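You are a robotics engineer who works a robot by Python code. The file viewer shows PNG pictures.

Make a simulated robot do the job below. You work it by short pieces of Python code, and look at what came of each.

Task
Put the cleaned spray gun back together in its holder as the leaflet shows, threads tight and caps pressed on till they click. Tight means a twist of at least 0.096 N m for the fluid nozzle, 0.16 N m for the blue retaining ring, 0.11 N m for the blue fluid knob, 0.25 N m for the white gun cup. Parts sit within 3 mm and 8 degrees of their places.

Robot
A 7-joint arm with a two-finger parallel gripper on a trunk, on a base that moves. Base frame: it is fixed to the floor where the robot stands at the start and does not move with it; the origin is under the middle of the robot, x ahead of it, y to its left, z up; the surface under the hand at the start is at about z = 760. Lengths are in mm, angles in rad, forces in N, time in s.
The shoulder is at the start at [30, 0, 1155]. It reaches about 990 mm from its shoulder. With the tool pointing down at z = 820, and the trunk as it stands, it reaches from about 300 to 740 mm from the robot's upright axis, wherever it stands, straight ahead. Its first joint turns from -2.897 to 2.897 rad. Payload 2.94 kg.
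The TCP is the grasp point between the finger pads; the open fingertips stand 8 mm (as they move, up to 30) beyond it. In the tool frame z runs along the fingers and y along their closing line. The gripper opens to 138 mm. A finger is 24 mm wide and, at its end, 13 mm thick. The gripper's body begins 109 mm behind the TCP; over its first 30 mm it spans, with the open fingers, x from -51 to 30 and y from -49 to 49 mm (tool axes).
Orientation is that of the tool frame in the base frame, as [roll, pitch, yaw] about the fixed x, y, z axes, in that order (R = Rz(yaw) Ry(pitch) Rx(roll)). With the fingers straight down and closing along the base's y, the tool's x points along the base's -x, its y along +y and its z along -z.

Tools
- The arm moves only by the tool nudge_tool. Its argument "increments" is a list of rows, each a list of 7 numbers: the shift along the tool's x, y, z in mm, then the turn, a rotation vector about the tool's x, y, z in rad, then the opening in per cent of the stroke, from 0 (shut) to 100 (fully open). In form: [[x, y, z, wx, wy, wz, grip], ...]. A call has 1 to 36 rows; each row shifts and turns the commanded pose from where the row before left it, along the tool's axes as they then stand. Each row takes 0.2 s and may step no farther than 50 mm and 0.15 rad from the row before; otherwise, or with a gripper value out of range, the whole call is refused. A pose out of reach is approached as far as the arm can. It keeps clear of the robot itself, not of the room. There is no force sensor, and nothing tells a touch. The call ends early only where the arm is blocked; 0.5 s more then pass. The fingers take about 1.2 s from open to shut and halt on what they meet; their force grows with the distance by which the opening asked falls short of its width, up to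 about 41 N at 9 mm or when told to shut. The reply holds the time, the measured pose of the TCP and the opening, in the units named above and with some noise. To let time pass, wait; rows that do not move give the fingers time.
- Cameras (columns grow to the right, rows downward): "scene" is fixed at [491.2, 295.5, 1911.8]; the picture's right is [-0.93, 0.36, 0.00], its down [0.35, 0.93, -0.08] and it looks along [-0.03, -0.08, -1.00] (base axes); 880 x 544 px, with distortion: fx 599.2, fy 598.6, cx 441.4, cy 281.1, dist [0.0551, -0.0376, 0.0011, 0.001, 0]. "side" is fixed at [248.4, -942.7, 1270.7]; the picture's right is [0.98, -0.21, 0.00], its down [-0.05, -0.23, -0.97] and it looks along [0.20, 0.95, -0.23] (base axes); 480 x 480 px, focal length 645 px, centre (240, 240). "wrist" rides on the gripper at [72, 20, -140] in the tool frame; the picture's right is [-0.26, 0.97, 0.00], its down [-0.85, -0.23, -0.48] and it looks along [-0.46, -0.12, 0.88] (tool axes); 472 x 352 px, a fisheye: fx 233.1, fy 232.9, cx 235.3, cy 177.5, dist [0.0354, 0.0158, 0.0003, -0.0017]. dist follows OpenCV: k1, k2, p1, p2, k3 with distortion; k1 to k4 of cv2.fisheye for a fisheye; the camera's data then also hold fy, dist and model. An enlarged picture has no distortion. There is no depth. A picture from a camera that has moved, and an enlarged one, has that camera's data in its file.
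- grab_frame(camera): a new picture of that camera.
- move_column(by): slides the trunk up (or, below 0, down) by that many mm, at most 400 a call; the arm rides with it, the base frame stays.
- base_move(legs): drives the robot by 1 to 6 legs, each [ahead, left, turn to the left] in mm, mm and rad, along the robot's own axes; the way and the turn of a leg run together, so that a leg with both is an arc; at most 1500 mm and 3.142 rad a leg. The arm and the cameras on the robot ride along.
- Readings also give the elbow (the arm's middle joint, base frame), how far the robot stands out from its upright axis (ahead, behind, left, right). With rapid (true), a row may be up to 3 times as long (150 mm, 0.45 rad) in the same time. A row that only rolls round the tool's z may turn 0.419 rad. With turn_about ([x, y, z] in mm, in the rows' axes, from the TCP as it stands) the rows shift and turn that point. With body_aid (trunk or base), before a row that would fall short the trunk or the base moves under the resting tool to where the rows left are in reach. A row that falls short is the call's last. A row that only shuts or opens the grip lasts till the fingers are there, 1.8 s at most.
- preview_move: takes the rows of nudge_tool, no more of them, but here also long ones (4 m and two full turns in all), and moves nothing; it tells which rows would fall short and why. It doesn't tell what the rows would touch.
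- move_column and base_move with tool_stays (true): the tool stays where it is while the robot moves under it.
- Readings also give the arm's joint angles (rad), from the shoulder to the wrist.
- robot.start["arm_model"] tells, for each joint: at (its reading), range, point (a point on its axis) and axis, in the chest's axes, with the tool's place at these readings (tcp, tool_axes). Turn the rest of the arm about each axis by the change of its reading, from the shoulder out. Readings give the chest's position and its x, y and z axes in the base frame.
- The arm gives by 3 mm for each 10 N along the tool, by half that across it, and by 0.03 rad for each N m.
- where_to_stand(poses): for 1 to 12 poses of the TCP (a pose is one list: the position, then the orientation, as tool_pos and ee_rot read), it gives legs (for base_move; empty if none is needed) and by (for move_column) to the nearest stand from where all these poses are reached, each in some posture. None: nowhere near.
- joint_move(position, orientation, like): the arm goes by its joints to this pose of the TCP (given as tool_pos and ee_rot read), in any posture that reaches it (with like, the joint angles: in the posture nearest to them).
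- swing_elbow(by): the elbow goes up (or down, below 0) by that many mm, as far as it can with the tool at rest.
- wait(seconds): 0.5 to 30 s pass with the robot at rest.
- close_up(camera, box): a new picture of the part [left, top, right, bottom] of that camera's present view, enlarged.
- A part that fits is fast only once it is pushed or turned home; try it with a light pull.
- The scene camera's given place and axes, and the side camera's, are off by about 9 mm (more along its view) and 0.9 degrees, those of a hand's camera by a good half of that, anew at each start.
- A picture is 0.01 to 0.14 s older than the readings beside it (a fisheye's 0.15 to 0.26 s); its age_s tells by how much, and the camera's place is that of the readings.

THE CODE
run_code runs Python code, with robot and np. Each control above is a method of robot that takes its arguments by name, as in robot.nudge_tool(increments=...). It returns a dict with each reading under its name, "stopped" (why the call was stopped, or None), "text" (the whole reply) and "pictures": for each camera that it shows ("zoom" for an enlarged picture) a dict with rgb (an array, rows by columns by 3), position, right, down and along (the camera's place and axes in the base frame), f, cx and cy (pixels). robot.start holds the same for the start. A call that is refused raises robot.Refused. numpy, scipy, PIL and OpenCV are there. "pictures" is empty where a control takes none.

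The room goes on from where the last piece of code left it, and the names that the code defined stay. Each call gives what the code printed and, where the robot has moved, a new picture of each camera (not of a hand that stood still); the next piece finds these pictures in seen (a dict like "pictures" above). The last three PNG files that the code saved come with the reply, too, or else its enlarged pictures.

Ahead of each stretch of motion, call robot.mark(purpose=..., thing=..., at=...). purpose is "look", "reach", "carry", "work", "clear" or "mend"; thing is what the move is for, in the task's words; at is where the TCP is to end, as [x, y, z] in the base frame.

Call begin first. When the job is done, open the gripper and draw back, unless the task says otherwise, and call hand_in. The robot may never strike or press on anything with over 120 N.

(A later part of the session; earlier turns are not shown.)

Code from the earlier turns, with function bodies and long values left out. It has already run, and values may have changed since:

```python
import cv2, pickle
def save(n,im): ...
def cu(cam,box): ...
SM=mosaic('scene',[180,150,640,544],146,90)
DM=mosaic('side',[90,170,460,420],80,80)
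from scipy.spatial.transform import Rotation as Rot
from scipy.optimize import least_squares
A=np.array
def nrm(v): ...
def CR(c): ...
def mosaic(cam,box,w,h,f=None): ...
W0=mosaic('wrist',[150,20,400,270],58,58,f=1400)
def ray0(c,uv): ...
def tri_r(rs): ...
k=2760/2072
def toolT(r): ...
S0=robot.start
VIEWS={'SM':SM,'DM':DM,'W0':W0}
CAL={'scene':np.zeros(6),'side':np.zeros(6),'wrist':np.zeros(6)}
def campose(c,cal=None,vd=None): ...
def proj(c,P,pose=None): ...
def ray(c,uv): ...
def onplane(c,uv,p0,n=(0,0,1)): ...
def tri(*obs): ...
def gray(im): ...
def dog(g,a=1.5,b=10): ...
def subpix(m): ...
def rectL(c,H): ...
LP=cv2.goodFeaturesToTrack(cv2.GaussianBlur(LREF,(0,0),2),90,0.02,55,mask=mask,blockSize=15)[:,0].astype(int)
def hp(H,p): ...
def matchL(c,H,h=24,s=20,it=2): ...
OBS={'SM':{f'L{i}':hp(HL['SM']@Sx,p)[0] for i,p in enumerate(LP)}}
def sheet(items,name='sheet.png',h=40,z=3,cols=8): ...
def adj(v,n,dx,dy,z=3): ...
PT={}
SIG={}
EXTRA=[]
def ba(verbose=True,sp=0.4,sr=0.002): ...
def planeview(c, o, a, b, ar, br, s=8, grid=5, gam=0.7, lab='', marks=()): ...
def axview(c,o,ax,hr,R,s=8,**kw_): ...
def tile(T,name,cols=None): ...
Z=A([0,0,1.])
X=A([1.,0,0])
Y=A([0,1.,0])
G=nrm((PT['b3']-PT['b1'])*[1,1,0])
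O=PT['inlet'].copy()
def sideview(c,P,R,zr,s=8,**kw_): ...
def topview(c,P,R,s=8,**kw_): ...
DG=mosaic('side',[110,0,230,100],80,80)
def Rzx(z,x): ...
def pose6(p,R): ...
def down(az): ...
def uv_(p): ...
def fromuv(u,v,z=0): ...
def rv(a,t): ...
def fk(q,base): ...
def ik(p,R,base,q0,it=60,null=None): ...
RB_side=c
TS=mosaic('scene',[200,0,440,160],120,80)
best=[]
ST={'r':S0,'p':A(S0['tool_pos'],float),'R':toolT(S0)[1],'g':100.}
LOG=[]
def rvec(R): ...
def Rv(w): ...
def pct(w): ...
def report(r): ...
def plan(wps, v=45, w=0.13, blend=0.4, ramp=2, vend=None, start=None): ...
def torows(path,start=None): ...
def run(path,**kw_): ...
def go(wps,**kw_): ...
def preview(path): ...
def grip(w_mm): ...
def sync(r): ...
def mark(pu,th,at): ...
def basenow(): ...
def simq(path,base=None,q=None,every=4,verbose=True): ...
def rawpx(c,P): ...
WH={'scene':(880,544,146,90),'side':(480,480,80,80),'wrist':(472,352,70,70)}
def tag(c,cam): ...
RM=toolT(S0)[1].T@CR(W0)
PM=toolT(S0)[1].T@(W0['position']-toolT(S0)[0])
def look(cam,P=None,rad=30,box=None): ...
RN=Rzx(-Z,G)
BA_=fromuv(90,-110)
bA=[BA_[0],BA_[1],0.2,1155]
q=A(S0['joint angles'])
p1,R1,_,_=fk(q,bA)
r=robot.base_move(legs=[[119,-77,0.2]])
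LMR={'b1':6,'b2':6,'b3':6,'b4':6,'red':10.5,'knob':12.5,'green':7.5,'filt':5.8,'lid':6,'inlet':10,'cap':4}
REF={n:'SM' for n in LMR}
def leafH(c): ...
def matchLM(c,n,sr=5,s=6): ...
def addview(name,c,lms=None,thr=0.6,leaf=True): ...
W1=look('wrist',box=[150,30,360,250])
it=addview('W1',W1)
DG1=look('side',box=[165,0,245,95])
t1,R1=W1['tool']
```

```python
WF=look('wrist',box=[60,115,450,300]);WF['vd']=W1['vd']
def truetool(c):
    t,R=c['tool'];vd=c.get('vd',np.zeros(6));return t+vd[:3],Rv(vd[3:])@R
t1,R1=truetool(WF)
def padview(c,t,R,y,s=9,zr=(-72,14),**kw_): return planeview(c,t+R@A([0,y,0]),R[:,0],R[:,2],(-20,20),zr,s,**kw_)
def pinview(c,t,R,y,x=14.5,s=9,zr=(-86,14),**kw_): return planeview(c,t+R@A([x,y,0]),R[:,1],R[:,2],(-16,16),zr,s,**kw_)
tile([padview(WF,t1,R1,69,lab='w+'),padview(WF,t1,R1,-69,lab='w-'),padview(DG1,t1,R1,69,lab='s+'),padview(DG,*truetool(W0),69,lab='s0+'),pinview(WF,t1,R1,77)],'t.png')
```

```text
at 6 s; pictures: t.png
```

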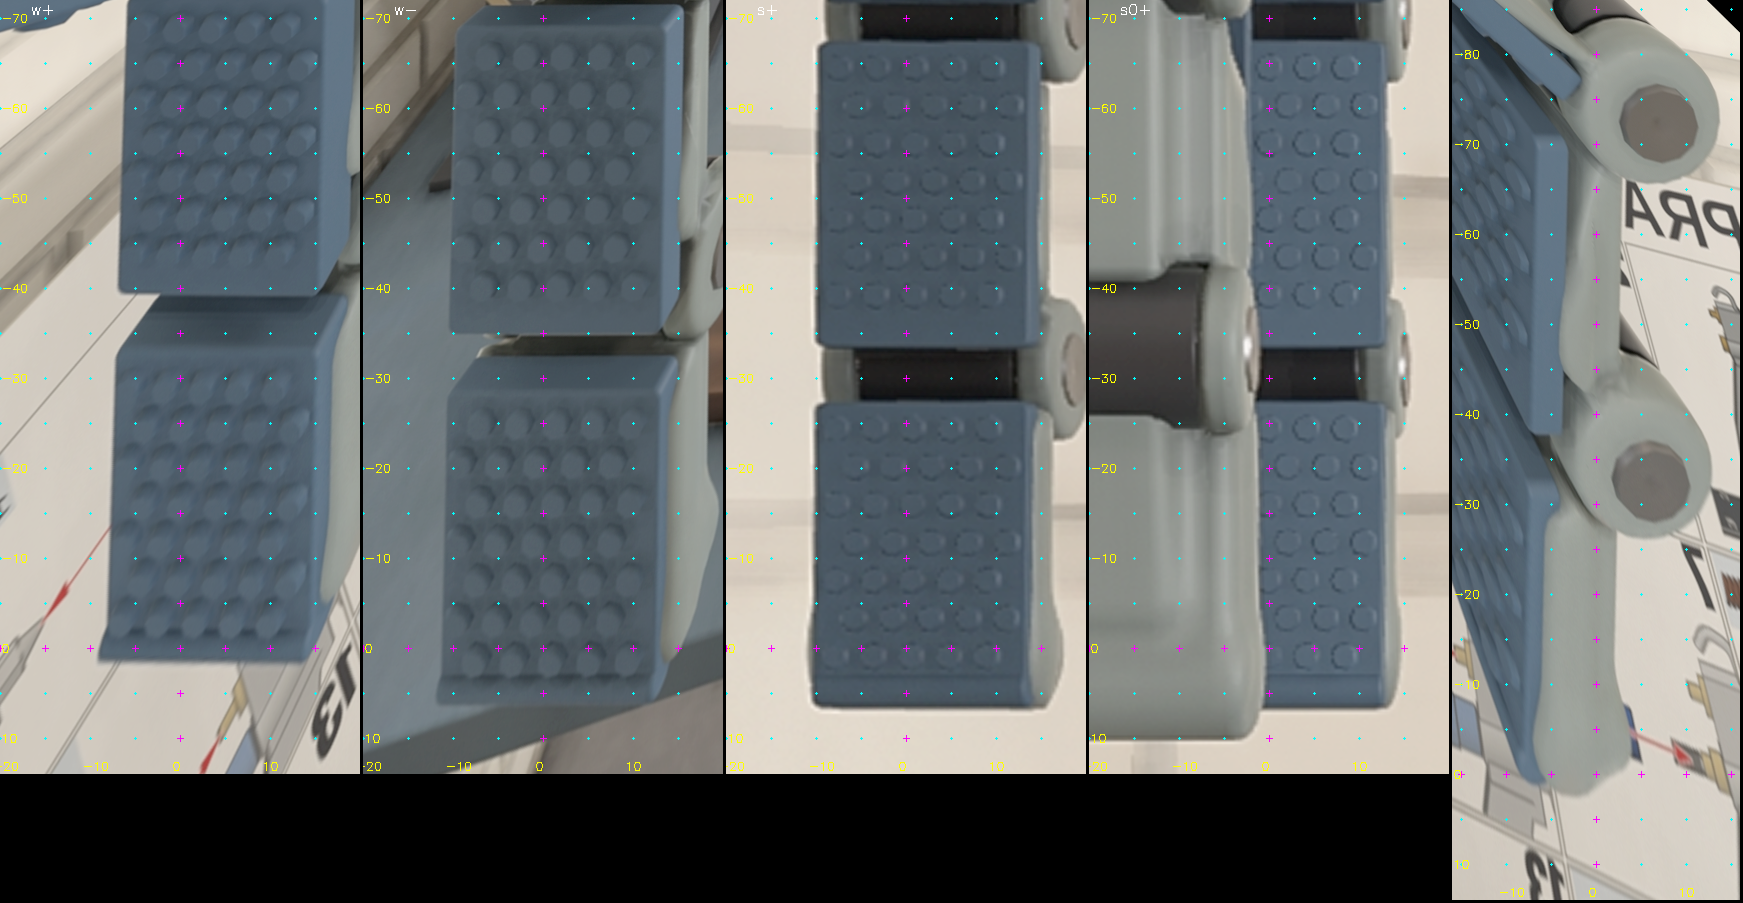

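```python
TOOLOBS=[]
def tobs(c,pv,sy,lst,sig):
    t,R=truetool(VIEWS[pv])
    for sx,lv,a,b in lst: TOOLOBS.append((c,pv,sx,sy,lv,proj(c,t+R@A([a,69*sy,b])),sig))
tobs(WF,'W1',1,[(-1,0,-9.0,1.4),(1,0,14.0,1.5),(-1,1,-6.8,-39.5),(1,1,15.2,-39.3)],3)
tobs(WF,'W1',-1,[(-1,0,-11.7,6.1),(1,0,12.3,5.7),(-1,1,-10.3,-35),(1,1,13.3,-34.9)],3)
tobs(DG1,'W1',1,[(-1,0,-10.2,6.5),(1,0,13.5,6.6),(-1,1,-9.9,-33.6),(1,1,13.5,-33.6)],1.2)
tobs(DG,'W0',1,[(1,0,12.6,6.6),(1,1,12.6,-33.6)],1.5)
TPAR=A([11.7,69,69,8,-32.]);TP0=TPAR.copy();TPS=A([.4,.5,.5,.6,3])
def ba(verbose=True,sp=0.3,sr=0.001):
    global TPAR
    names=sorted({n for v in OBS for n in OBS[v] if sum(n in OBS[u] for u in OBS)>1})
    for n in names:
        if n not in PT: PT[n]=tri(*[(VIEWS[v],OBS[v][n]) for v in OBS if n in OBS[v]])[0]
    wv=[v for v in OBS if VIEWS[v]['cam']=='wrist'];cams=list(CAL)
    x0=np.concatenate([CAL[c] for c in cams]+[VIEWS[v].get('vd',np.zeros(6)) for v in wv]+[PT[n] for n in names]+[TPAR])
    o=18+6*len(wv);ix={n:i for i,n in enumerate(names)}
    D={v:([ix[n] for n in OBS[v] if n in ix],A([OBS[v][n] for n in OBS[v] if n in ix]),A([SIG.get((v,n),SIG.get(n,0.6 if n[0]=='L' else 1.0))*(max(1,350/np.linalg.norm(PT[n]-VIEWS[v]['position']))) for n in OBS[v] if n in ix])) for v in OBS}
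    def res(x,det=False):
        cal={c:x[6*i:6*i+6] for i,c in enumerate(cams)};P=x[o:-5].reshape(-1,3);tp=x[-5:];r=[];dd={};vds={v:x[18+6*i:24+6*i] for i,v in enumerate(wv)}
        for v in OBS:
            vd=vds.get(v)
            e=proj(VIEWS[v],P[D[v][0]],campose(VIEWS[v],cal,vd))-D[v][1];dd[v]=e
            e=e/D[v][2][:,None]; e=e/np.sqrt(np.sqrt(1+(e**2).sum(1)/4))[:,None]
            r.append(e.ravel())
            if vd is not None: r.append(vd/A([sp]*3+[sr]*3))
        te=[];cache={}
        for c,pv,sx,sy,lv,uv,sg in TOOLOBS:
            vd=vds[pv]
            if id(c) not in cache: t,R=VIEWS[pv]['tool'];cache[id(c)]=(t+vd[:3],Rv(vd[3:])@R,campose(c,cal,vd))
            t,R,ps=cache[id(c)];e=proj(c,t+R@A([sx*tp[0],sy*tp[1+lv],tp[3+lv]]),ps)-uv;te.append(e);r.append(e/sg)
        dd['tool']=A(te);r.append((tp-TP0)/TPS)
        for c in cams: r.append(cal[c]/(A([5,5,8,.009,.009,.009])*(0.55 if c=='wrist' else 1)))
        for fn in EXTRA: r.append(np.atleast_1d(fn(lambda n:P[ix[n]],cal)))
        return dd if det else np.concatenate(r)
    s=least_squares(res,x0,x_scale='jac',method='lm',max_nfev=8000,ftol=1e-6);x=s.x;TPAR=x[-5:].copy()
    for i,c in enumerate(cams): CAL[c]=x[6*i:6*i+6].copy()
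    for i,v in enumerate(wv): VIEWS[v]['vd']=x[18+6*i:24+6*i].copy()
    for n in names: PT[n]=x[o+3*ix[n]:o+3*ix[n]+3].copy()
    C=np.linalg.inv(s.jac.T@s.jac);sd=np.sqrt(np.diag(C))
    if verbose:
        for i,c in enumerate(cams): print(c,CAL[c][:3].round(2),(CAL[c][3:]*1000).round(1),'sd',sd[6*i:6*i+3].round(2),(sd[6*i+3:6*i+6]*1000).round(1))
        dd=res(x,True)
        for v in OBS:
            e=np.linalg.norm(dd[v],axis=1);print(v,'n',len(e),'med',np.median(e).round(2),{names[i]:round(float(q),1) for i,q in zip(D[v][0],e) if q>2.5},(VIEWS[v]['vd']*[1,1,1,1e3,1e3,1e3]).round(2) if v in wv else '')
        print('tool',np.linalg.norm(dd['tool'],axis=1).round(1),TPAR)
        print({n:PT[n].round(1).tolist() for n in names if n[0] not in 'LT'})
        print('sd inlet',sd[o+3*ix['inlet']:][:3])
import time;t_=time.time();SIG[('W0','noz')]=4;ba();print(time.time()-t_)
G=nrm((PT['b3']-PT['b1'])*[1,1,0]);U=np.cross(G,Z);print(np.degrees(np.arctan2(G[1],G[0])))
RN=Rzx(-Z,G)
path=plan([(PT['noz']+Z*290-U*15,RN,45),(PT['noz']+Z*190,RN,30)]);simq(path);preview(plan([(PT['noz']+Z*290-U*15,RN,45),(PT['noz']+Z*10,RN,30)]))
```

```text
scene [ 4.11 -3.07  5.1 ] [ 8.  -9.9 -4.9] sd [1.51 1.46 2.43] [2.1 2.2 1.8]
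side [ 4.57  1.69 11.67] [-10.6   6.9   1.6] sd [2.18 2.76 4.08] [2.2 1.8 2.1]
wrist [-0.95  2.58  4.93] [ 5.4 -4.   3.7] sd [0.41 0.45 0.77] [2.2 2.3 1.3]
SM n 106 med 0.08 {} 
DM n 87 med 0.1 {} 
W0 n 84 med 0.15 {'noz': 3.5} [ 0.23 -0.15 -0.17 -0.19  0.51  0.15]
W1 n 71 med 0.16 {} [-0.23  0.14  0.18  0.09 -0.4  -0.49]
tool [2.7 1.3 2.5 1.3 3.1 2.5 0.9 3.7 0.9 1.3 0.3 0.2 0.9 1.1] [ 11.712  69.316  70.249   7.907 -31.828]
{'b1': [439.8, 58.5, 769.6], 'b2': [505.9, 86.9, 769.5], 'b3': [396.3, 159.4, 769.6], 'b4': [462.2, 187.6, 770.8], 'cap': [358.7, 83.0, 780.8], 'cup': [801.2, 60.0, 898.5], 'filt': [730.2, 112.6, 806.3], 'gask': [391.5, 516.1, 766.2], 'green': [670.0, 88.2, 785.4], 'inlet': [412.2, 213.9, 990.7], 'knob': [512.6, 228.6, 798.8], 'lid': [547.8, -5.9, 785.8], 'needle': [699.7, 2.7, 901.9], 'noz': [790.2, 137.2, 791.5], 'red': [549.9, 163.3, 775.3], 'ring': [356.3, 589.6, 779.7], 'spring': [716.0, 53.7, 793.9]}
sd inlet [0.695 0.598 1.211]
2.7619025707244873
113.32323244127366
0 [ 497.5   11.4 1249.5] [-0.54  0.06 -0.01  1.58  0.    1.5   0.56] elbow [ 160.   -85.5 1511.2] 
4 [ 592.4  -59.  1189.9] [-0.43  0.3  -0.13  1.44  0.04  1.4   0.79] elbow [ 242.6  -80.  1487.9] 
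8 [ 696.  -135.8 1124.8] [-0.32  0.64 -0.24  1.11  0.14  1.4   1.1 ] elbow [ 348.1  -91.7 1421.9] 
12 [ 773.5 -186.9 1024.3] [-0.21  1.02 -0.28  0.72  0.24  1.42  1.36] elbow [ 428.6 -120.6 1314.9] 
14 [ 779.9 -186.9  981.5] [-0.21  1.07 -0.27  0.73  0.24  1.35  1.36] elbow [ 437.2 -120.7 1296.3] 
19 rows; every row is in reach
at 6 s; pictures: scene, wrist, side
```

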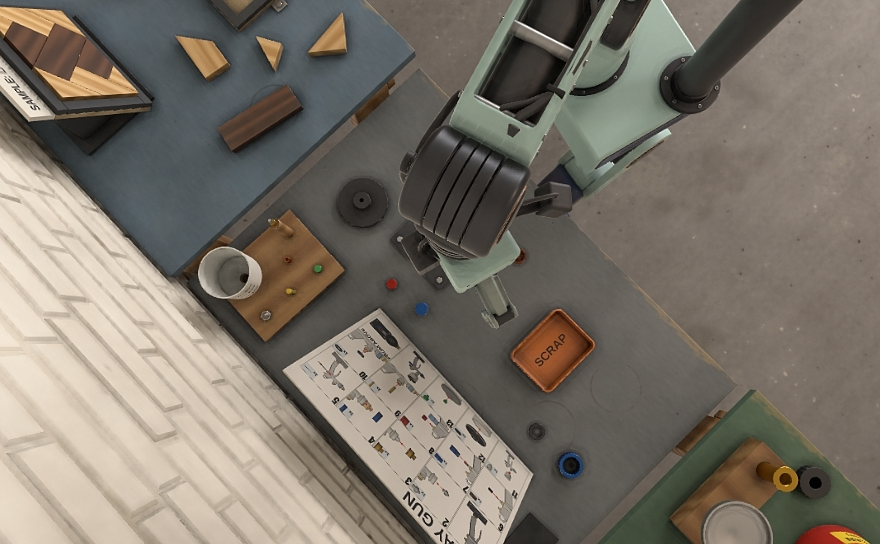

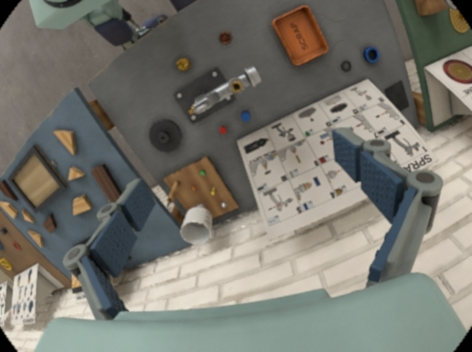

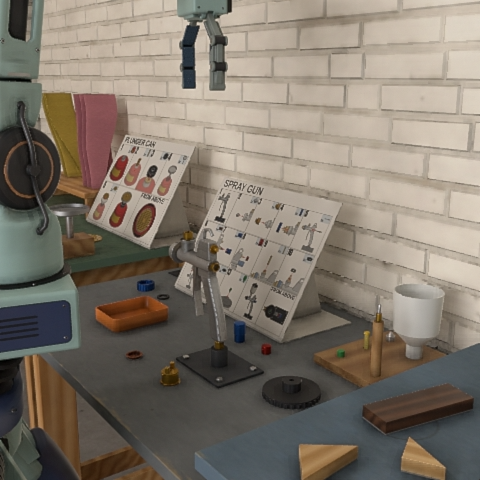

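```python
mark('reach','fluid nozzle',PT['noz']+Z*13)
go([(PT['noz']+Z*290-U*15,RN,40),(PT['noz']+Z*160,RN,pct(36))])
```

```text
t 9.6 uvz [ 779.3 -183.9  953.1] err(tool) [ 3.03 -0.62 -1.56] [-2.6  2.  -2.1] w 36.1 q [-0.21  1.1  -0.25  0.78  0.23  1.29  1.36] chest z 1154.1
at 10 s; pictures: scene, wrist, side
```

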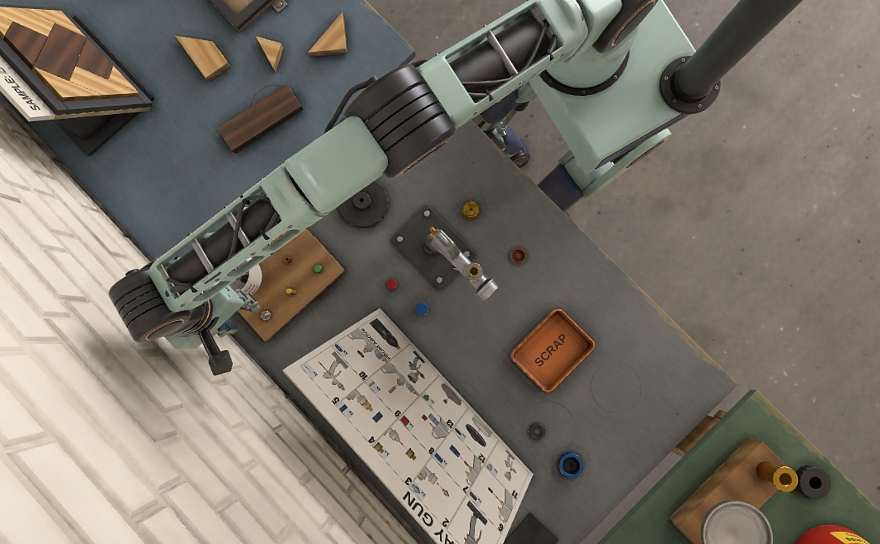

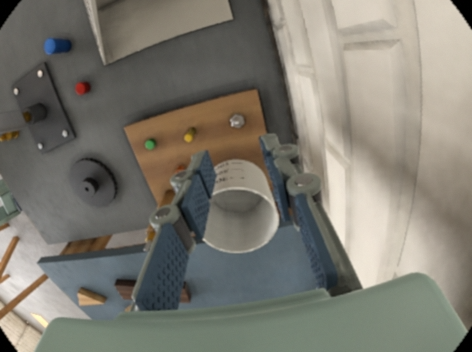

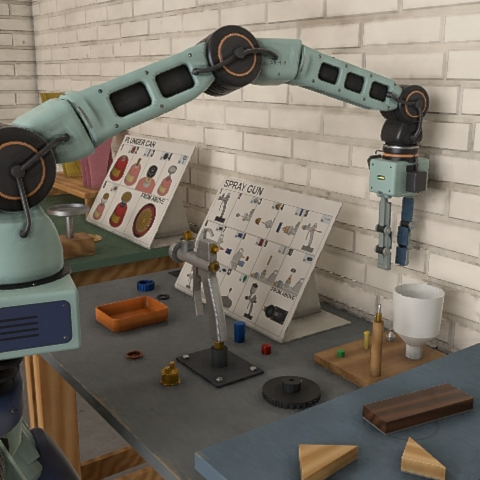

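```python
def now():
    c=tag(robot.grab_frame(camera='wrist')['pictures']['wrist'],'wrist');return c['tool']
t,R=now();print(ST['R'].T@(t-ST['p']),rvec(ST['R'].T@R)*1000)
W2=look('wrist',box=[20,30,310,260])
it=addview('W2',W2,leaf=False,lms=['b1','b2','b3','b4','red','knob','green','filt','lid'],thr=0.5)
it+=[(W2,proj(W2,PT[n]),n) for n in('noz','spring')]
S2=look('scene',PT['cap'],30);it+=[(S2,proj(S2,PT['cap']),'cap')]
sheet(it,h=30,z=3,cols=10)
DG2=look('side',t+R@A([[0,0,30],[0,0,-40]]),45)
t2,R2=truetool(W2)
tile([padview(W2,t2,R2,18.05,zr=(-50,36),lab='w+'),padview(W2,t2,R2,-18.05,zr=(-50,36),lab='w-'),padview(DG2,t2,R2,18.05,zr=(-50,36),lab='s+'),padview(DG2,t2,R2,-18.05,zr=(-50,36),lab='s-'),topview(W2,PT['noz']-Z*8,18,s=14)],'t.png')
```

```text
[ 3.206  0.602 -0.506] [-3.119  1.391 -1.051]
Traceback (most recent call last):
  File "code20", line 10, in <module>
    DG2=look('side',t+R@A([[0,0,30],[0,0,-40]]),45)
                      ~^~~~~~~~~~~~~~~~~~~~~~~~
ValueError: matmul: Input operand 1 has a mismatch in its core dimension 0, with gufunc signature (n?,k),(k,m?)->(n?,m?) (size 2 is different from 3)
at 10 s; pictures: sheet.png
```

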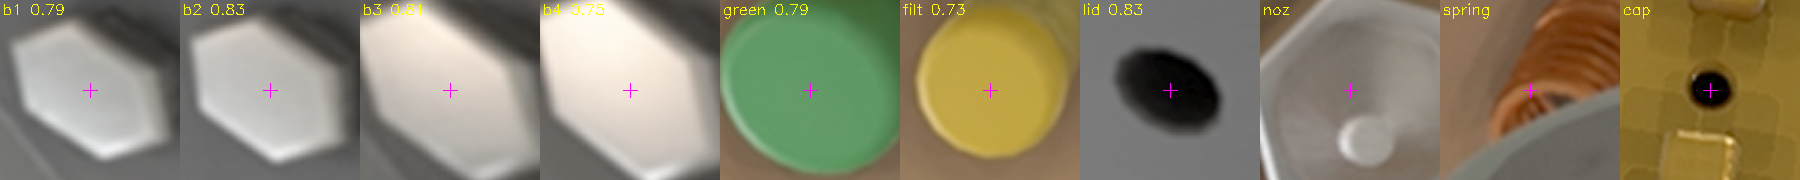

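```python
print(ST['r']['pictures'].keys())
for c,r in((W0,S0),(W1,None)):
    pass
tt,RR=LOG[0][1],LOG[0][2];print('W1 cam in tool',RR.T@(W1['position']-tt),rvec((RR.T@CR(W1))@RM.T)*1e3)
tt,RR=LOG[1][1],LOG[1][2];print('W2 cam in tool',RR.T@(W2['position']-tt),rvec((RR.T@CR(W2))@RM.T)*1e3)
print(seen['wrist']['position'],W2['position'])
OBS['W2']['noz']=proj(W2,PT['noz'])+A([17,50])/3
VIEWS['S2']=S2;OBS['S2']={'cap':proj(S2,PT['cap'])};SIG['cap']=1.2
for n in('b1','b2','b3','b4','lid'): SIG[('W2',n)]=2
ba()
DG2=look('side',t+A([[0,0,30],[0,0,-40]])@R.T,45)
t2,R2=truetool(W2)
tile([padview(W2,t2,R2,18.05,zr=(-50,36),lab='w+'),padview(W2,t2,R2,-18.05,zr=(-50,36),lab='w-'),padview(DG2,t2,R2,18.05,zr=(-50,36),lab='s+'),padview(DG2,t2,R2,-18.05,zr=(-50,36),lab='s-'),topview(W2,PT['noz']-Z*8,18,s=14)],'t.png')
```

```text
dict_keys([])
W1 cam in tool [  72.86    20.791 -139.34 ] [-1.562 -0.337 -0.745]
W2 cam in tool [  73.05    21.566 -139.199] [-0.529 -0.614  1.081]
[ 778.9  214.9 1092.5] [ 778.9  214.9 1092.5]
scene [ 5.92 -1.29  4.04] [ 10.9 -12.8  -1.7] sd [1.05 0.97 1.19] [1.2 1.3 1.2]
side [ 1.12 -2.14  8.83] [-14.   10.4  -0.3] sd [1.55 1.95 1.63] [1.5 1.3 1.3]
wrist [-0.25  2.2   4.53] [ 3.2 -8.1  4.3] sd [0.21 0.37 0.61] [1.4 1.  1.2]
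SM n 106 med 0.08 {} 
DM n 87 med 0.11 {} 
W0 n 84 med 0.15 {'noz': 3.6} [ 0.25 -0.16 -0.18 -0.17 -0.01 -0.25]
W1 n 71 med 0.16 {} [-0.16  0.01  0.26 -0.21 -0.43 -1.01]
W2 n 8 med 0.47 {} [-0.08  0.14 -0.08  0.35  0.18  0.66]
S2 n 1 med 0.02 {} 
tool [3.  1.9 2.7 1.6 2.9 3.  0.9 4.  0.8 1.2 0.4 0.1 1.  0.9] [ 11.749  69.489  70.517   7.966 -31.797]
{'b1': [440.2, 56.4, 769.5], 'b2': [506.5, 84.6, 769.5], 'b3': [396.9, 157.5, 769.5], 'b4': [463.1, 185.6, 769.3], 'cap': [359.1, 81.2, 780.7], 'cup': [801.8, 57.4, 899.5], 'filt': [731.1, 109.8, 806.9], 'gask': [393.1, 514.8, 764.4], 'green': [670.7, 85.4, 785.9], 'inlet': [412.6, 212.9, 990.5], 'knob': [513.5, 226.6, 798.4], 'lid': [548.0, -8.4, 786.5], 'needle': [700.0, 0.2, 902.9], 'noz': [791.2, 134.0, 792.2], 'red': [550.7, 161.0, 775.3], 'ring': [358.1, 588.5, 777.6], 'spring': [716.8, 50.8, 794.6]}
sd inlet [0.415 0.379 0.794]
at 10 s; pictures: t.png
```

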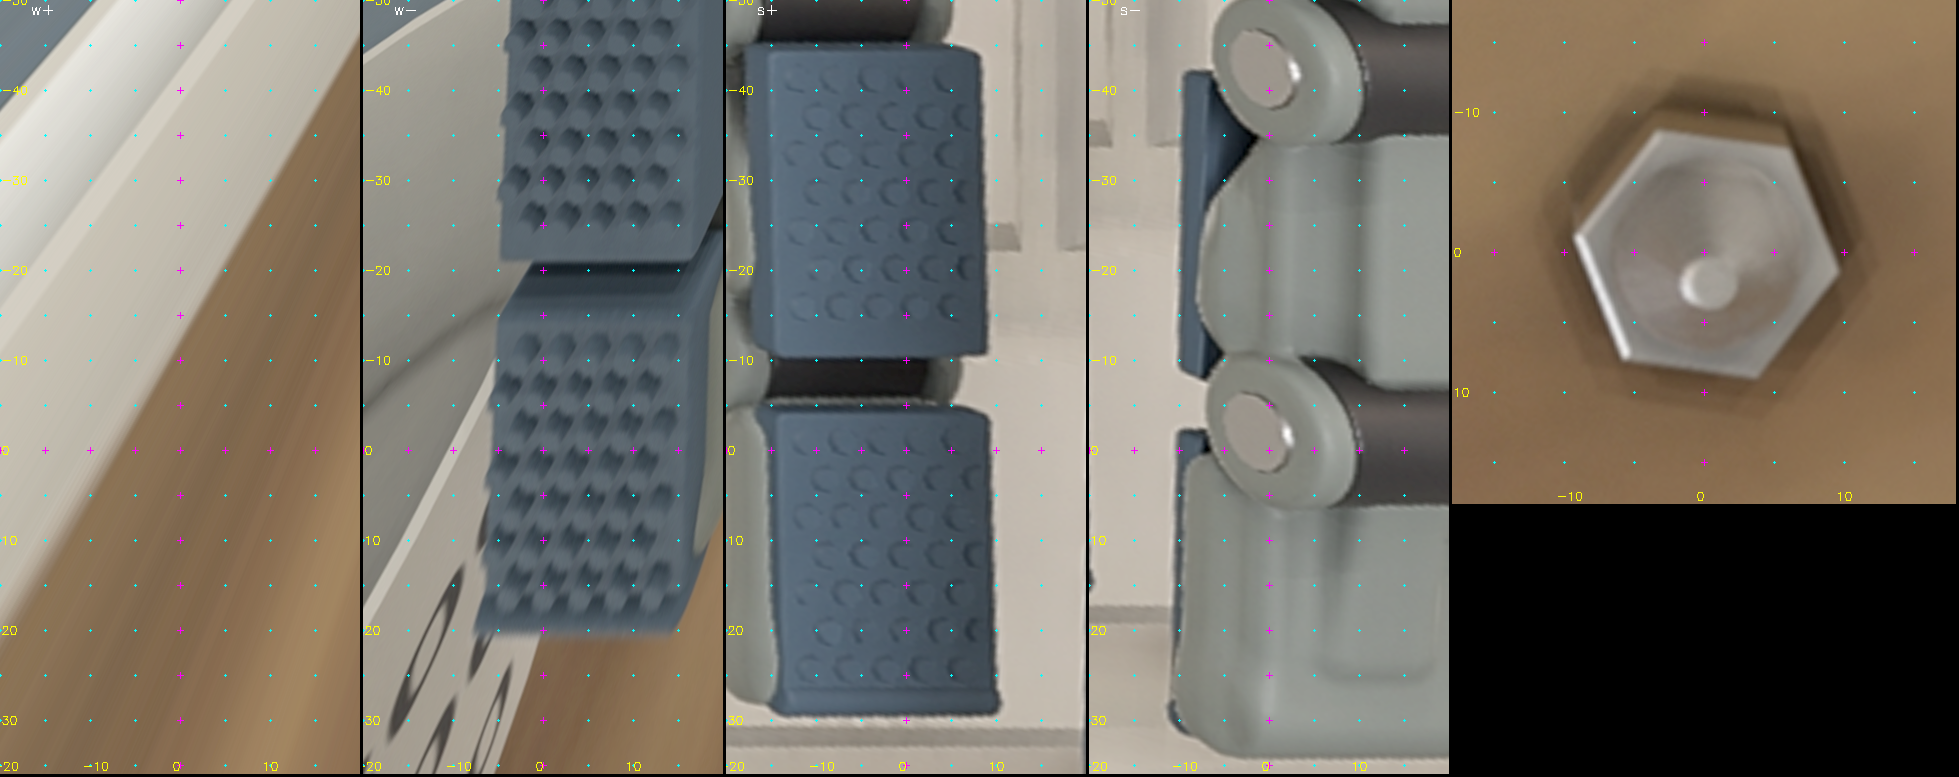

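```python
PM=A([72.4,20.4,-139.7]);RM=Rv(A([-0.7,-0.3,0.1])*1e-3)@RM
for c in (W0,W1,W2,WF): tag(c,'wrist')
ba.__defaults__=(True,0.5,0.001);ba()
G=nrm((PT['b3']-PT['b1'])*[1,1,0]);U=np.cross(G,Z)
t2,R2=truetool(W2);print(ST['R'].T@(t2-ST['p']),rvec(ST['R'].T@R2)*1e3)
def setpose(t,R): ST['p'],ST['R']=A(t,float).copy(),R.copy()
tr,Rr=toolT(ST['r']);setpose(0.7*t2+0.3*tr,R2)
RN=down(112.5)
pn=PT['noz']+Z*(-17.3+2+29.7);print(pn)
mark('reach','fluid nozzle',pn)
go([(pn+Z*60,RN,None,40),(pn,RN,None,22)])
```

```text
scene [ 6.07 -2.02  3.69] [ 10.4 -12.6  -2.8] sd [1.18 1.08 1.39] [1.3 1.5 1.3]
side [ 2.03 -1.91  8.84] [-13.3   9.3  -0.4] sd [1.66 2.04 1.95] [1.6 1.4 1.4]
wrist [-0.67  2.15  3.94] [ 3.3 -7.3  3.6] sd [0.23 0.39 0.62] [1.5 1.1 1.3]
SM n 106 med 0.08 {} 
DM n 87 med 0.11 {} 
W0 n 84 med 0.16 {'noz': 3.6} [ 0.38 -0.32 -0.21  0.01  0.09 -0.15]
W1 n 71 med 0.15 {} [-0.17  0.04  0.29 -0.15 -0.51 -1.02]
W2 n 8 med 0.53 {} [-0.17  0.24 -0.09  0.25  0.36  0.73]
S2 n 1 med 0.02 {} 
tool [2.8 1.8 2.8 1.3 3.  2.9 1.  3.8 0.8 1.2 0.4 0.2 0.8 0.7] [ 11.751  69.444  70.458   7.973 -31.776]
{'b1': [440.0, 56.5, 770.1], 'b2': [506.2, 84.8, 770.0], 'b3': [396.6, 157.5, 770.1], 'b4': [462.7, 185.6, 769.8], 'cap': [358.9, 81.2, 781.2], 'cup': [801.6, 57.7, 900.0], 'filt': [730.8, 110.1, 807.4], 'gask': [392.4, 514.7, 765.2], 'green': [670.4, 85.8, 786.4], 'inlet': [412.3, 212.8, 991.1], 'knob': [513.1, 226.7, 799.0], 'lid': [547.9, -8.2, 787.0], 'needle': [699.9, 0.5, 903.4], 'noz': [790.9, 134.4, 792.7], 'red': [550.4, 161.2, 775.9], 'ring': [357.4, 588.4, 778.5], 'spring': [716.5, 51.2, 795.1]}
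sd inlet [0.497 0.446 0.844]
[ 3.947  0.393 -1.   ] [-2.187  2.064 -1.879]
[790.878 134.444 807.104]
t 11.5 uvz [ 779.8 -189.5  805.5] err(tool) [-1.35  0.01  1.6 ] [1.6 2.  2.5] w 36.1 q [-0.19  1.32 -0.23  0.76  0.26  1.08  1.36] chest z 1154.1
at 11 s; pictures: scene, wrist, side
```

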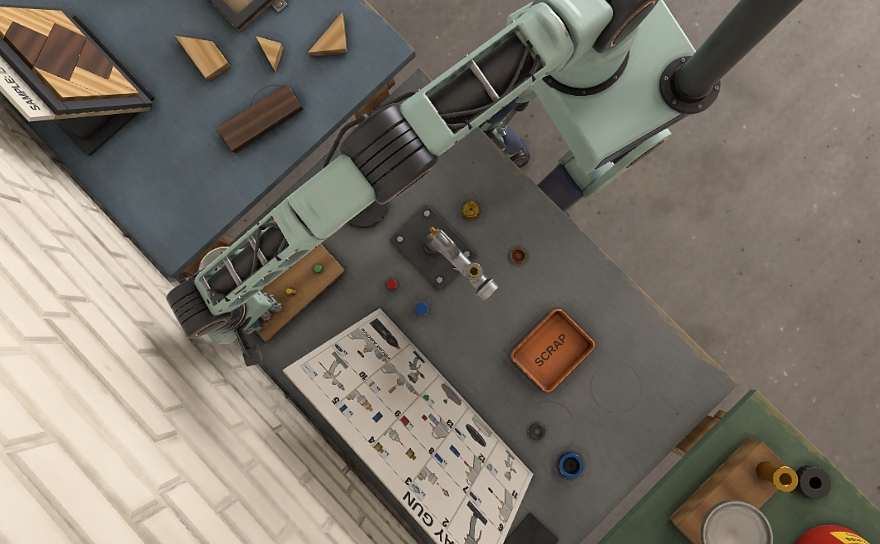

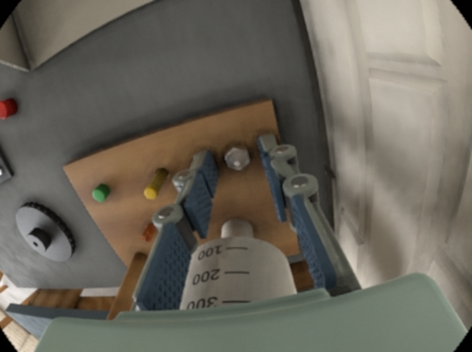

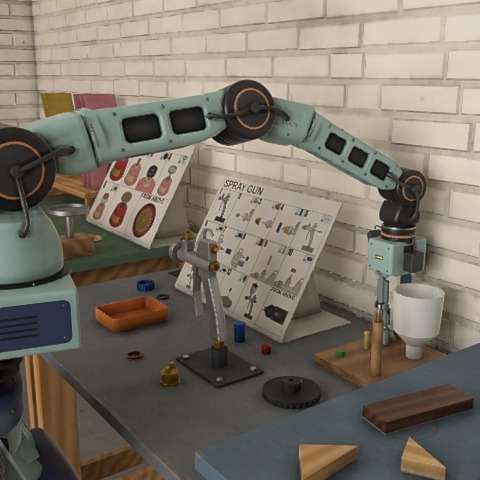

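```python
W3=look('wrist',box=[70,95,300,260]);t,R=W3['tool'];print(ST['R'].T@(t-ST['p']),rvec(ST['R'].T@R)*1000)
it=addview('W3',W3,leaf=False,lms=['green','filt'],thr=0.5);it+=[(W3,proj(W3,PT[n]),n) for n in('noz','spring')];sheet(it,h=60,z=2,cols=4)
D3=look('side',PT['noz'],30)
def tv(c,t,R,z,rad=25,s=12,**kw_): return planeview(c,t+R@A([0,0,z]),R[:,1],-R[:,0],(-rad,rad),(-rad,rad),s,**kw_)
tile([tv(W3,t,R,(PT['noz']-Z*8.3-t)@R[:,2],28),sideview(D3,PT['noz'],30,(-25,30),s=12)],'t.png')
```

```text
[-1.781 -0.641  1.055] [0.012 2.086 2.393]
at 11 s; pictures: sheet.png, t.png
```

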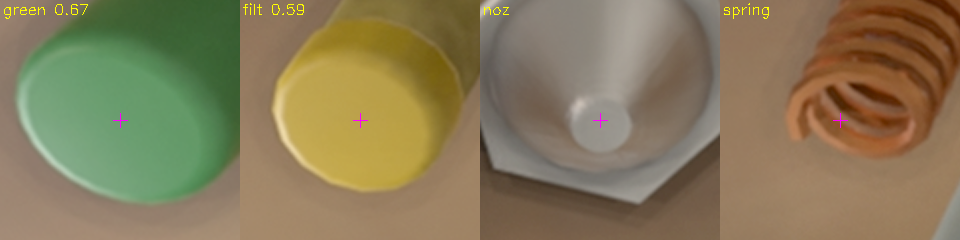

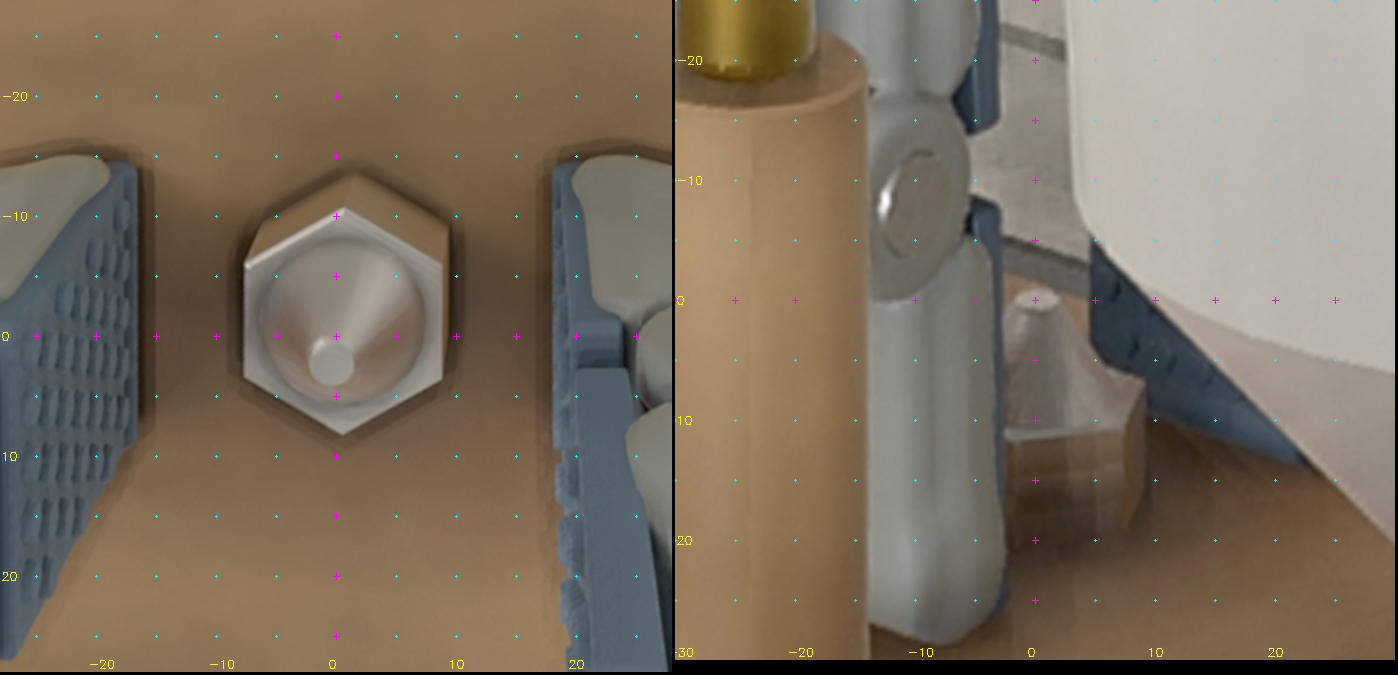

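```python
OBS['W3']['noz']=proj(W3,PT['noz'])+A([1,4])/2;OBS['W3']['spring']=proj(W3,PT['spring'])+A([17,-8])/2;OBS['W3']['filt']+=A([-4,2])/2
def shift(d,w=(0,0,0),g=None,n=1,hold=0):
    g=ST['g'] if g is None else g;p,R=ST['p'],ST['R'];d=A(d,float);w=A(w,float)
    path=[(p+R@d*(i+1)/n,R@Rv(w*(i+1)/n),g) for i in range(n)];return run(path+[path[-1]]*hold)
shift([1.4,0.7,-0.8],g=pct(24))
grip(0)
Wa=look('wrist',box=[200,120,275,195])
mark('carry','fluid nozzle',ST['p']+Z*160)
go([(ST['p']+Z*25,None,None,15),(ST['p']+Z*160-U*5+G*3,None)])
```

```text
t 12.2 uvz [ 780.6 -189.8  807.7] err(tool) [-2.96  0.08  0.2 ] [1.6 2.  2.5] w 24.0 q [-0.19  1.32 -0.23  0.76  0.26  1.09  1.36] chest z 1154.1 
t 13.4 uvz [ 780.6 -189.8  807.6] err(tool) [-2.96  0.08  0.3 ] [1.6 2.  2.5] w 18.9 q [-0.19  1.32 -0.23  0.76  0.26  1.09  1.36] chest z 1154.1 
t 15.3 uvz [ 776.1 -184.7  965.8] err(tool) [-0.89  0.59  2.1 ] [1.6 2.  2.5] w 18.9 q [-0.21  1.06 -0.25  0.81  0.23  1.3   1.37] chest z 1154.1
at 15 s; pictures: scene, wrist, side, 225_zoom.png, 226_zoom.png, 227_zoom.png
```

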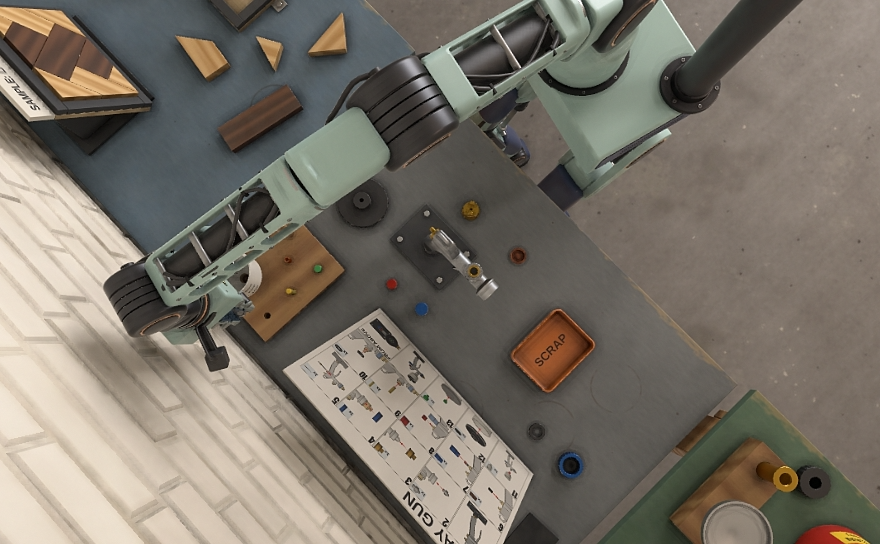

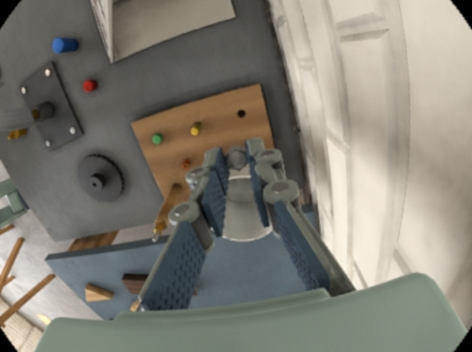

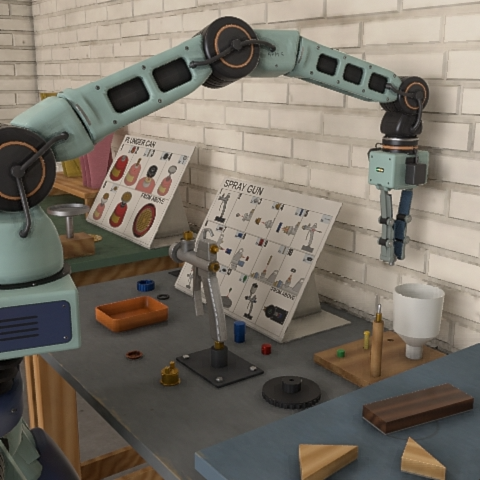

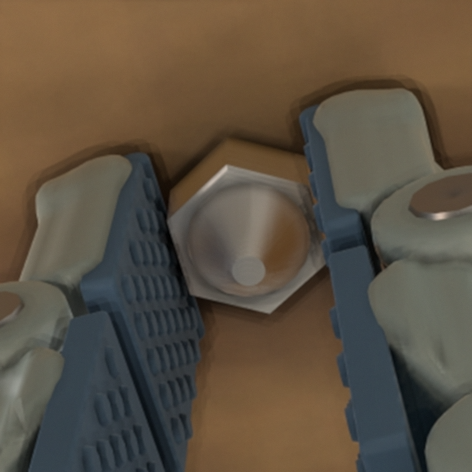

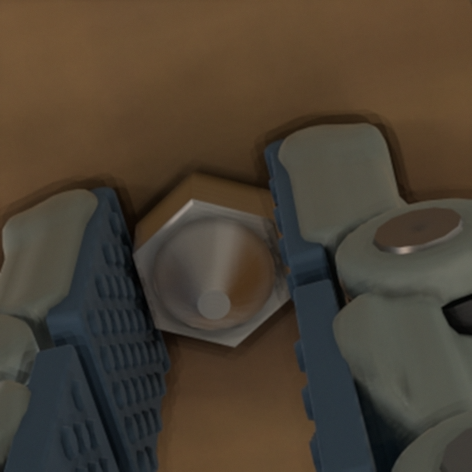

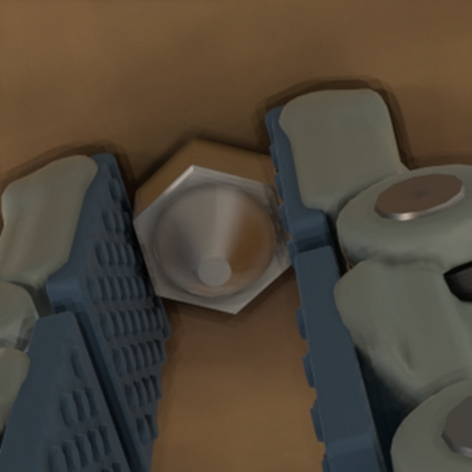

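```python
Wb=look('wrist',box=[202,125,272,195]);t,R=Wb['tool']
for c,i in((W3,2),(Wa,4),(Wb,5)):
    tt,RR=LOG[i][1],LOG[i][2];print('cam in tool',RR.T@(c['position']-tt),rvec((RR.T@CR(c))@RM.T)*1e3)
D4=look('side',t+R[:,2]*25,30);S4=look('scene',t+R[:,2]*25,30)
tile([tv(Wa,*Wa['tool'],23,20),tv(Wb,t,R,23,20),axview(D4,t,R[:,2],(0,50),20,s=12),axview(S4,t,R[:,2],(0,50),20,s=12)],'t.png',2)
```

```text
cam in tool [  71.957   19.525 -140.288] [-1.578  0.086 -0.102]
cam in tool [  73.775   19.304 -138.584] [-2.229 -1.77  -0.868]
cam in tool [  71.766   18.148 -140.686] [ 0.492 -1.557 -0.32 ]
at 15 s; pictures: t.png
```

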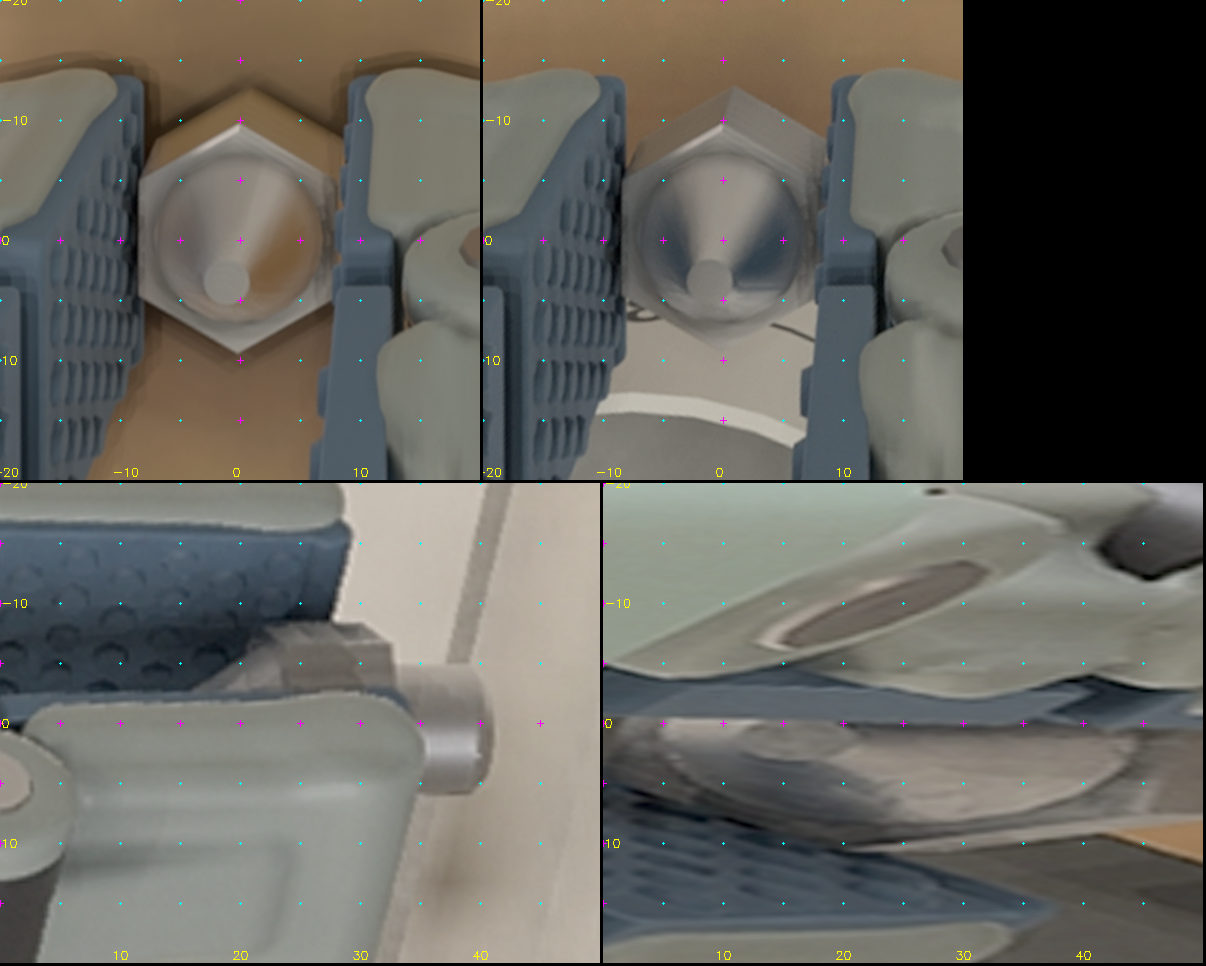

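```python
W4=look('wrist',box=[20,30,290,230])
it=addview('W4',W4,leaf=False,lms=['b1','b2','b3','b4','red','knob','green','filt','lid'],thr=0.5)
sheet(it,h=45,z=2,cols=10)
for n in('b1','b2','b3','b4','lid'): SIG[('W4',n)]=2
CMD={'W2':(0.7*t2+0.3*tr,R2),'W3':(LOG[2][3],LOG[2][4]),'W4':(LOG[5][3],LOG[5][4])}
RD={'W0':toolT(S0),'W1':LOG[0][1:3],'W2':LOG[1][1:3],'W3':LOG[2][1:3],'W4':LOG[5][1:3]}
ba(True,0.9,0.001)
for v in RD:
    t,R=truetool(VIEWS[v]);print(v,'true-read',R.T@(t-RD[v][0]),rvec(RD[v][1].T@R)*1e3,*( ['true-cmd',R.T@(t-CMD[v][0]),rvec(CMD[v][1].T@R)*1e3] if v in CMD else []))
```

```text
scene [ 5.73 -2.16  3.61] [ 10.5 -12.3  -2.8] sd [1.25 1.25 1.55] [1.3 1.3 1.4]
side [ 2.12 -1.9   8.39] [-13.4   9.3  -0.1] sd [1.76 2.05 2.  ] [1.6 1.4 1.3]
wrist [-0.65  2.2   3.89] [ 3.6 -7.4  3.5] sd [0.24 0.37 0.62] [1.4 1.2 1.3]
SM n 106 med 0.09 {} 
DM n 87 med 0.11 {} 
W0 n 84 med 0.16 {'noz': 3.7} [ 0.46 -0.64 -0.21  0.06  0.17 -0.11]
W1 n 71 med 0.16 {} [-0.14 -0.22  0.3  -0.16 -0.51 -1.08]
W2 n 8 med 0.53 {} [-0.22 -0.07 -0.17  0.11  0.3   0.83]
S2 n 1 med 0.03 {} 
W3 n 4 med 0.91 {} [-0.19  0.24  0.72 -0.12  0.31  0.05]
W4 n 7 med 0.39 {} [ 0.19  0.61 -0.62  0.19 -0.24 -0.11]
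tool [2.7 1.7 2.8 1.4 2.9 2.9 0.9 3.7 0.8 1.2 0.4 0.3 0.7 0.6] [ 11.757  69.465  70.476   7.975 -31.788]
{'b1': [439.9, 56.2, 770.0], 'b2': [506.1, 84.4, 770.0], 'b3': [396.5, 157.2, 770.0], 'b4': [462.6, 185.3, 769.8], 'cap': [358.7, 80.9, 781.2], 'cup': [801.5, 57.4, 899.8], 'filt': [730.6, 109.8, 807.3], 'gask': [392.3, 514.4, 765.2], 'green': [670.4, 85.4, 786.1], 'inlet': [412.3, 212.5, 991.1], 'knob': [513.0, 226.4, 799.0], 'lid': [547.8, -8.5, 786.9], 'needle': [699.8, 0.2, 903.2], 'noz': [790.8, 134.1, 792.5], 'red': [550.3, 160.9, 775.8], 'ring': [357.3, 588.1, 778.4], 'spring': [716.8, 50.6, 794.1]}
sd inlet [0.589 0.557 0.847]
W0 true-read [-0.012 -0.796 -0.369] [0.644 0.467 0.013]
W1 true-read [0.612 0.375 0.078] [-0.618 -0.508  0.235]
W2 true-read [0.645 0.839 0.646] [ 0.405 -0.088  0.153] true-cmd [0.004 0.128 0.253] [ 0.001 -0.15  -0.102]
W3 true-read [-0.141 -0.733 -1.265] [-1.249  0.094 -0.148] true-cmd [-1.493 -0.723  0.337] [0.341 2.095 2.347]
W4 true-read [-0.369 -1.885 -0.483] [ 0.198 -1.47  -0.208] true-cmd [-1.255 -1.285  1.619] [1.79  0.532 2.284]
at 15 s; pictures: sheet.png
```

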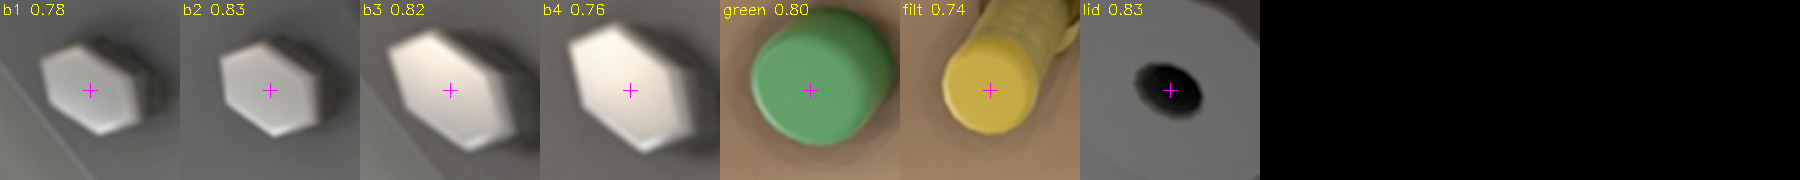

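```python
def gunframe():
    global G,U,O
    G=nrm((PT['b3']-PT['b1'])*[1,1,0]);U=np.cross(G,Z);O=PT['inlet']-Z*46.7
gunframe();print(O,uv_(O))
def Rfront(roll): return Rzx(-G,Z)@Rv([0,0,roll])   # roll 0: camera up
def Rrear(roll): return Rzx(G,Z)@Rv([0,0,roll])
q0=A(ST['r']['joint angles'])
for (u,v) in[(40,130),(60,100),(30,180)]:
    b=fromuv(u,v);b=[b[0],b[1],0.165,1154]
    for d in (76,120):
        q,e=ik(O+G*d,Rfront(0),b,[-0.8,0.7,0,1.5,-1.3,1.5,0],200)
        print(u,v,d,q.round(2),round(e,4),uv_(fk(q,b)[2][3]))
```

```text
[412.251 212.487 944.374] [462.6  32.8 944.4]
40 130 76 [-0.79  1.14  0.04  1.72 -1.03  1.74 -0.22] 0.0 [ 359.8  303.1 1271.5]
40 130 120 [-0.84  1.17  0.06  1.62 -0.98  1.82 -0.25] 0.0 [ 352.   320.9 1261.5]
60 100 76 [-0.84  1.15  0.07  1.72 -0.97  1.78 -0.19] 0.0 [ 370.2  288.2 1270.7]
60 100 120 [-0.89  1.18  0.1   1.61 -0.93  1.86 -0.23] 0.0 [ 362.1  305.3 1259.4]
30 180 76 [-0.72  1.13 -0.01  1.78 -1.1   1.67 -0.21] 0.0 [ 360.3  330.8 1277. ]
30 180 120 [-0.78  1.15  0.02  1.7  -1.05  1.74 -0.24] 0.0 [ 352.8  349.3 1269.8]
at 15 s; pictures: none, as the robot has not moved
```

```python
def Rt(phi,psi):
    phi=np.radians(phi);return Rzx(-Z*np.cos(phi)+G*np.sin(phi),G*np.cos(phi)+Z*np.sin(phi))@Rv([0,0,psi])
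def drive(u,v,h):
    x,y,th=ST['r']['robot x, y, heading'];ch=ST['r']['chest position'];d=fromuv(u,v)-A([ch[0],ch[1],0]);dth=h-th
    d=rv(Z,-(th+dth/2))@d
    r=robot.base_move(legs=[[float(d[0]),float(d[1]),float(dth)]]);sync(r);print('base',uv_(r['chest position']),r['robot x, y, heading']);return r
mark('carry','fluid nozzle',O+G*76)
path=plan([(fromuv(740,-180,1050),Rt(0,-0.35)),(fromuv(620,-130,1110),Rt(0,-1.5)),(fromuv(520,-70,1120),Rt(-15,-2.7))],w=0.145)
simq(path);run(path)
drive(50,130,0.17)
```

```text
0 [ 770.8 -183.3  978.8] [-0.22  1.03 -0.25  0.83  0.22  1.3   1.32] elbow [ 430.7 -117.8 1311.3] 
4 [ 717.7 -170.7 1061.2] [-0.22  0.75 -0.17  1.1   0.12  1.3   0.83] elbow [ 376.  -113.6 1393.7] 
8 [ 657.7 -145.6 1091. ] [-0.2   0.53 -0.05  1.37  0.03  1.23  0.33] elbow [ 318.  -112.5 1446.5] 
12 [ 603.1 -119.2 1110.3] [-0.19  0.38  0.05  1.56 -0.07  1.23 -0.11] elbow [ 271.4 -107.4 1475.4] 
16 [ 555.3  -91.2 1116.5] [-0.24  0.27  0.15  1.71 -0.22  1.23 -0.48] elbow [ 234.6  -96.2 1491.9] 
20 [ 520.  -70. 1120.] [-0.28  0.18  0.22  1.84 -0.31  1.21 -0.74] elbow [ 201.9  -89.6 1502.4] 
t 19.9 uvz [ 519.   -72.8 1118.4] err(tool) [ 2.48 -0.1   2.27] [-6.2  3.2  2.8] w 18.9 q [-0.27  0.18  0.23  1.85 -0.31  1.21 -0.74] chest z 1154.1 
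t 22.4 uvz [ 492.9  153.9 1118.4] err(tool) [0. 0. 0.] [0. 0. 0.] w 18.9 q [-0.27  0.18  0.23  1.85 -0.31  1.21 -0.75] chest z 1153.9 
base [  50.7  128.8 1153.9] [-2.8, 142.7, 0.176]
at 22 s; pictures: scene, wrist, side
```

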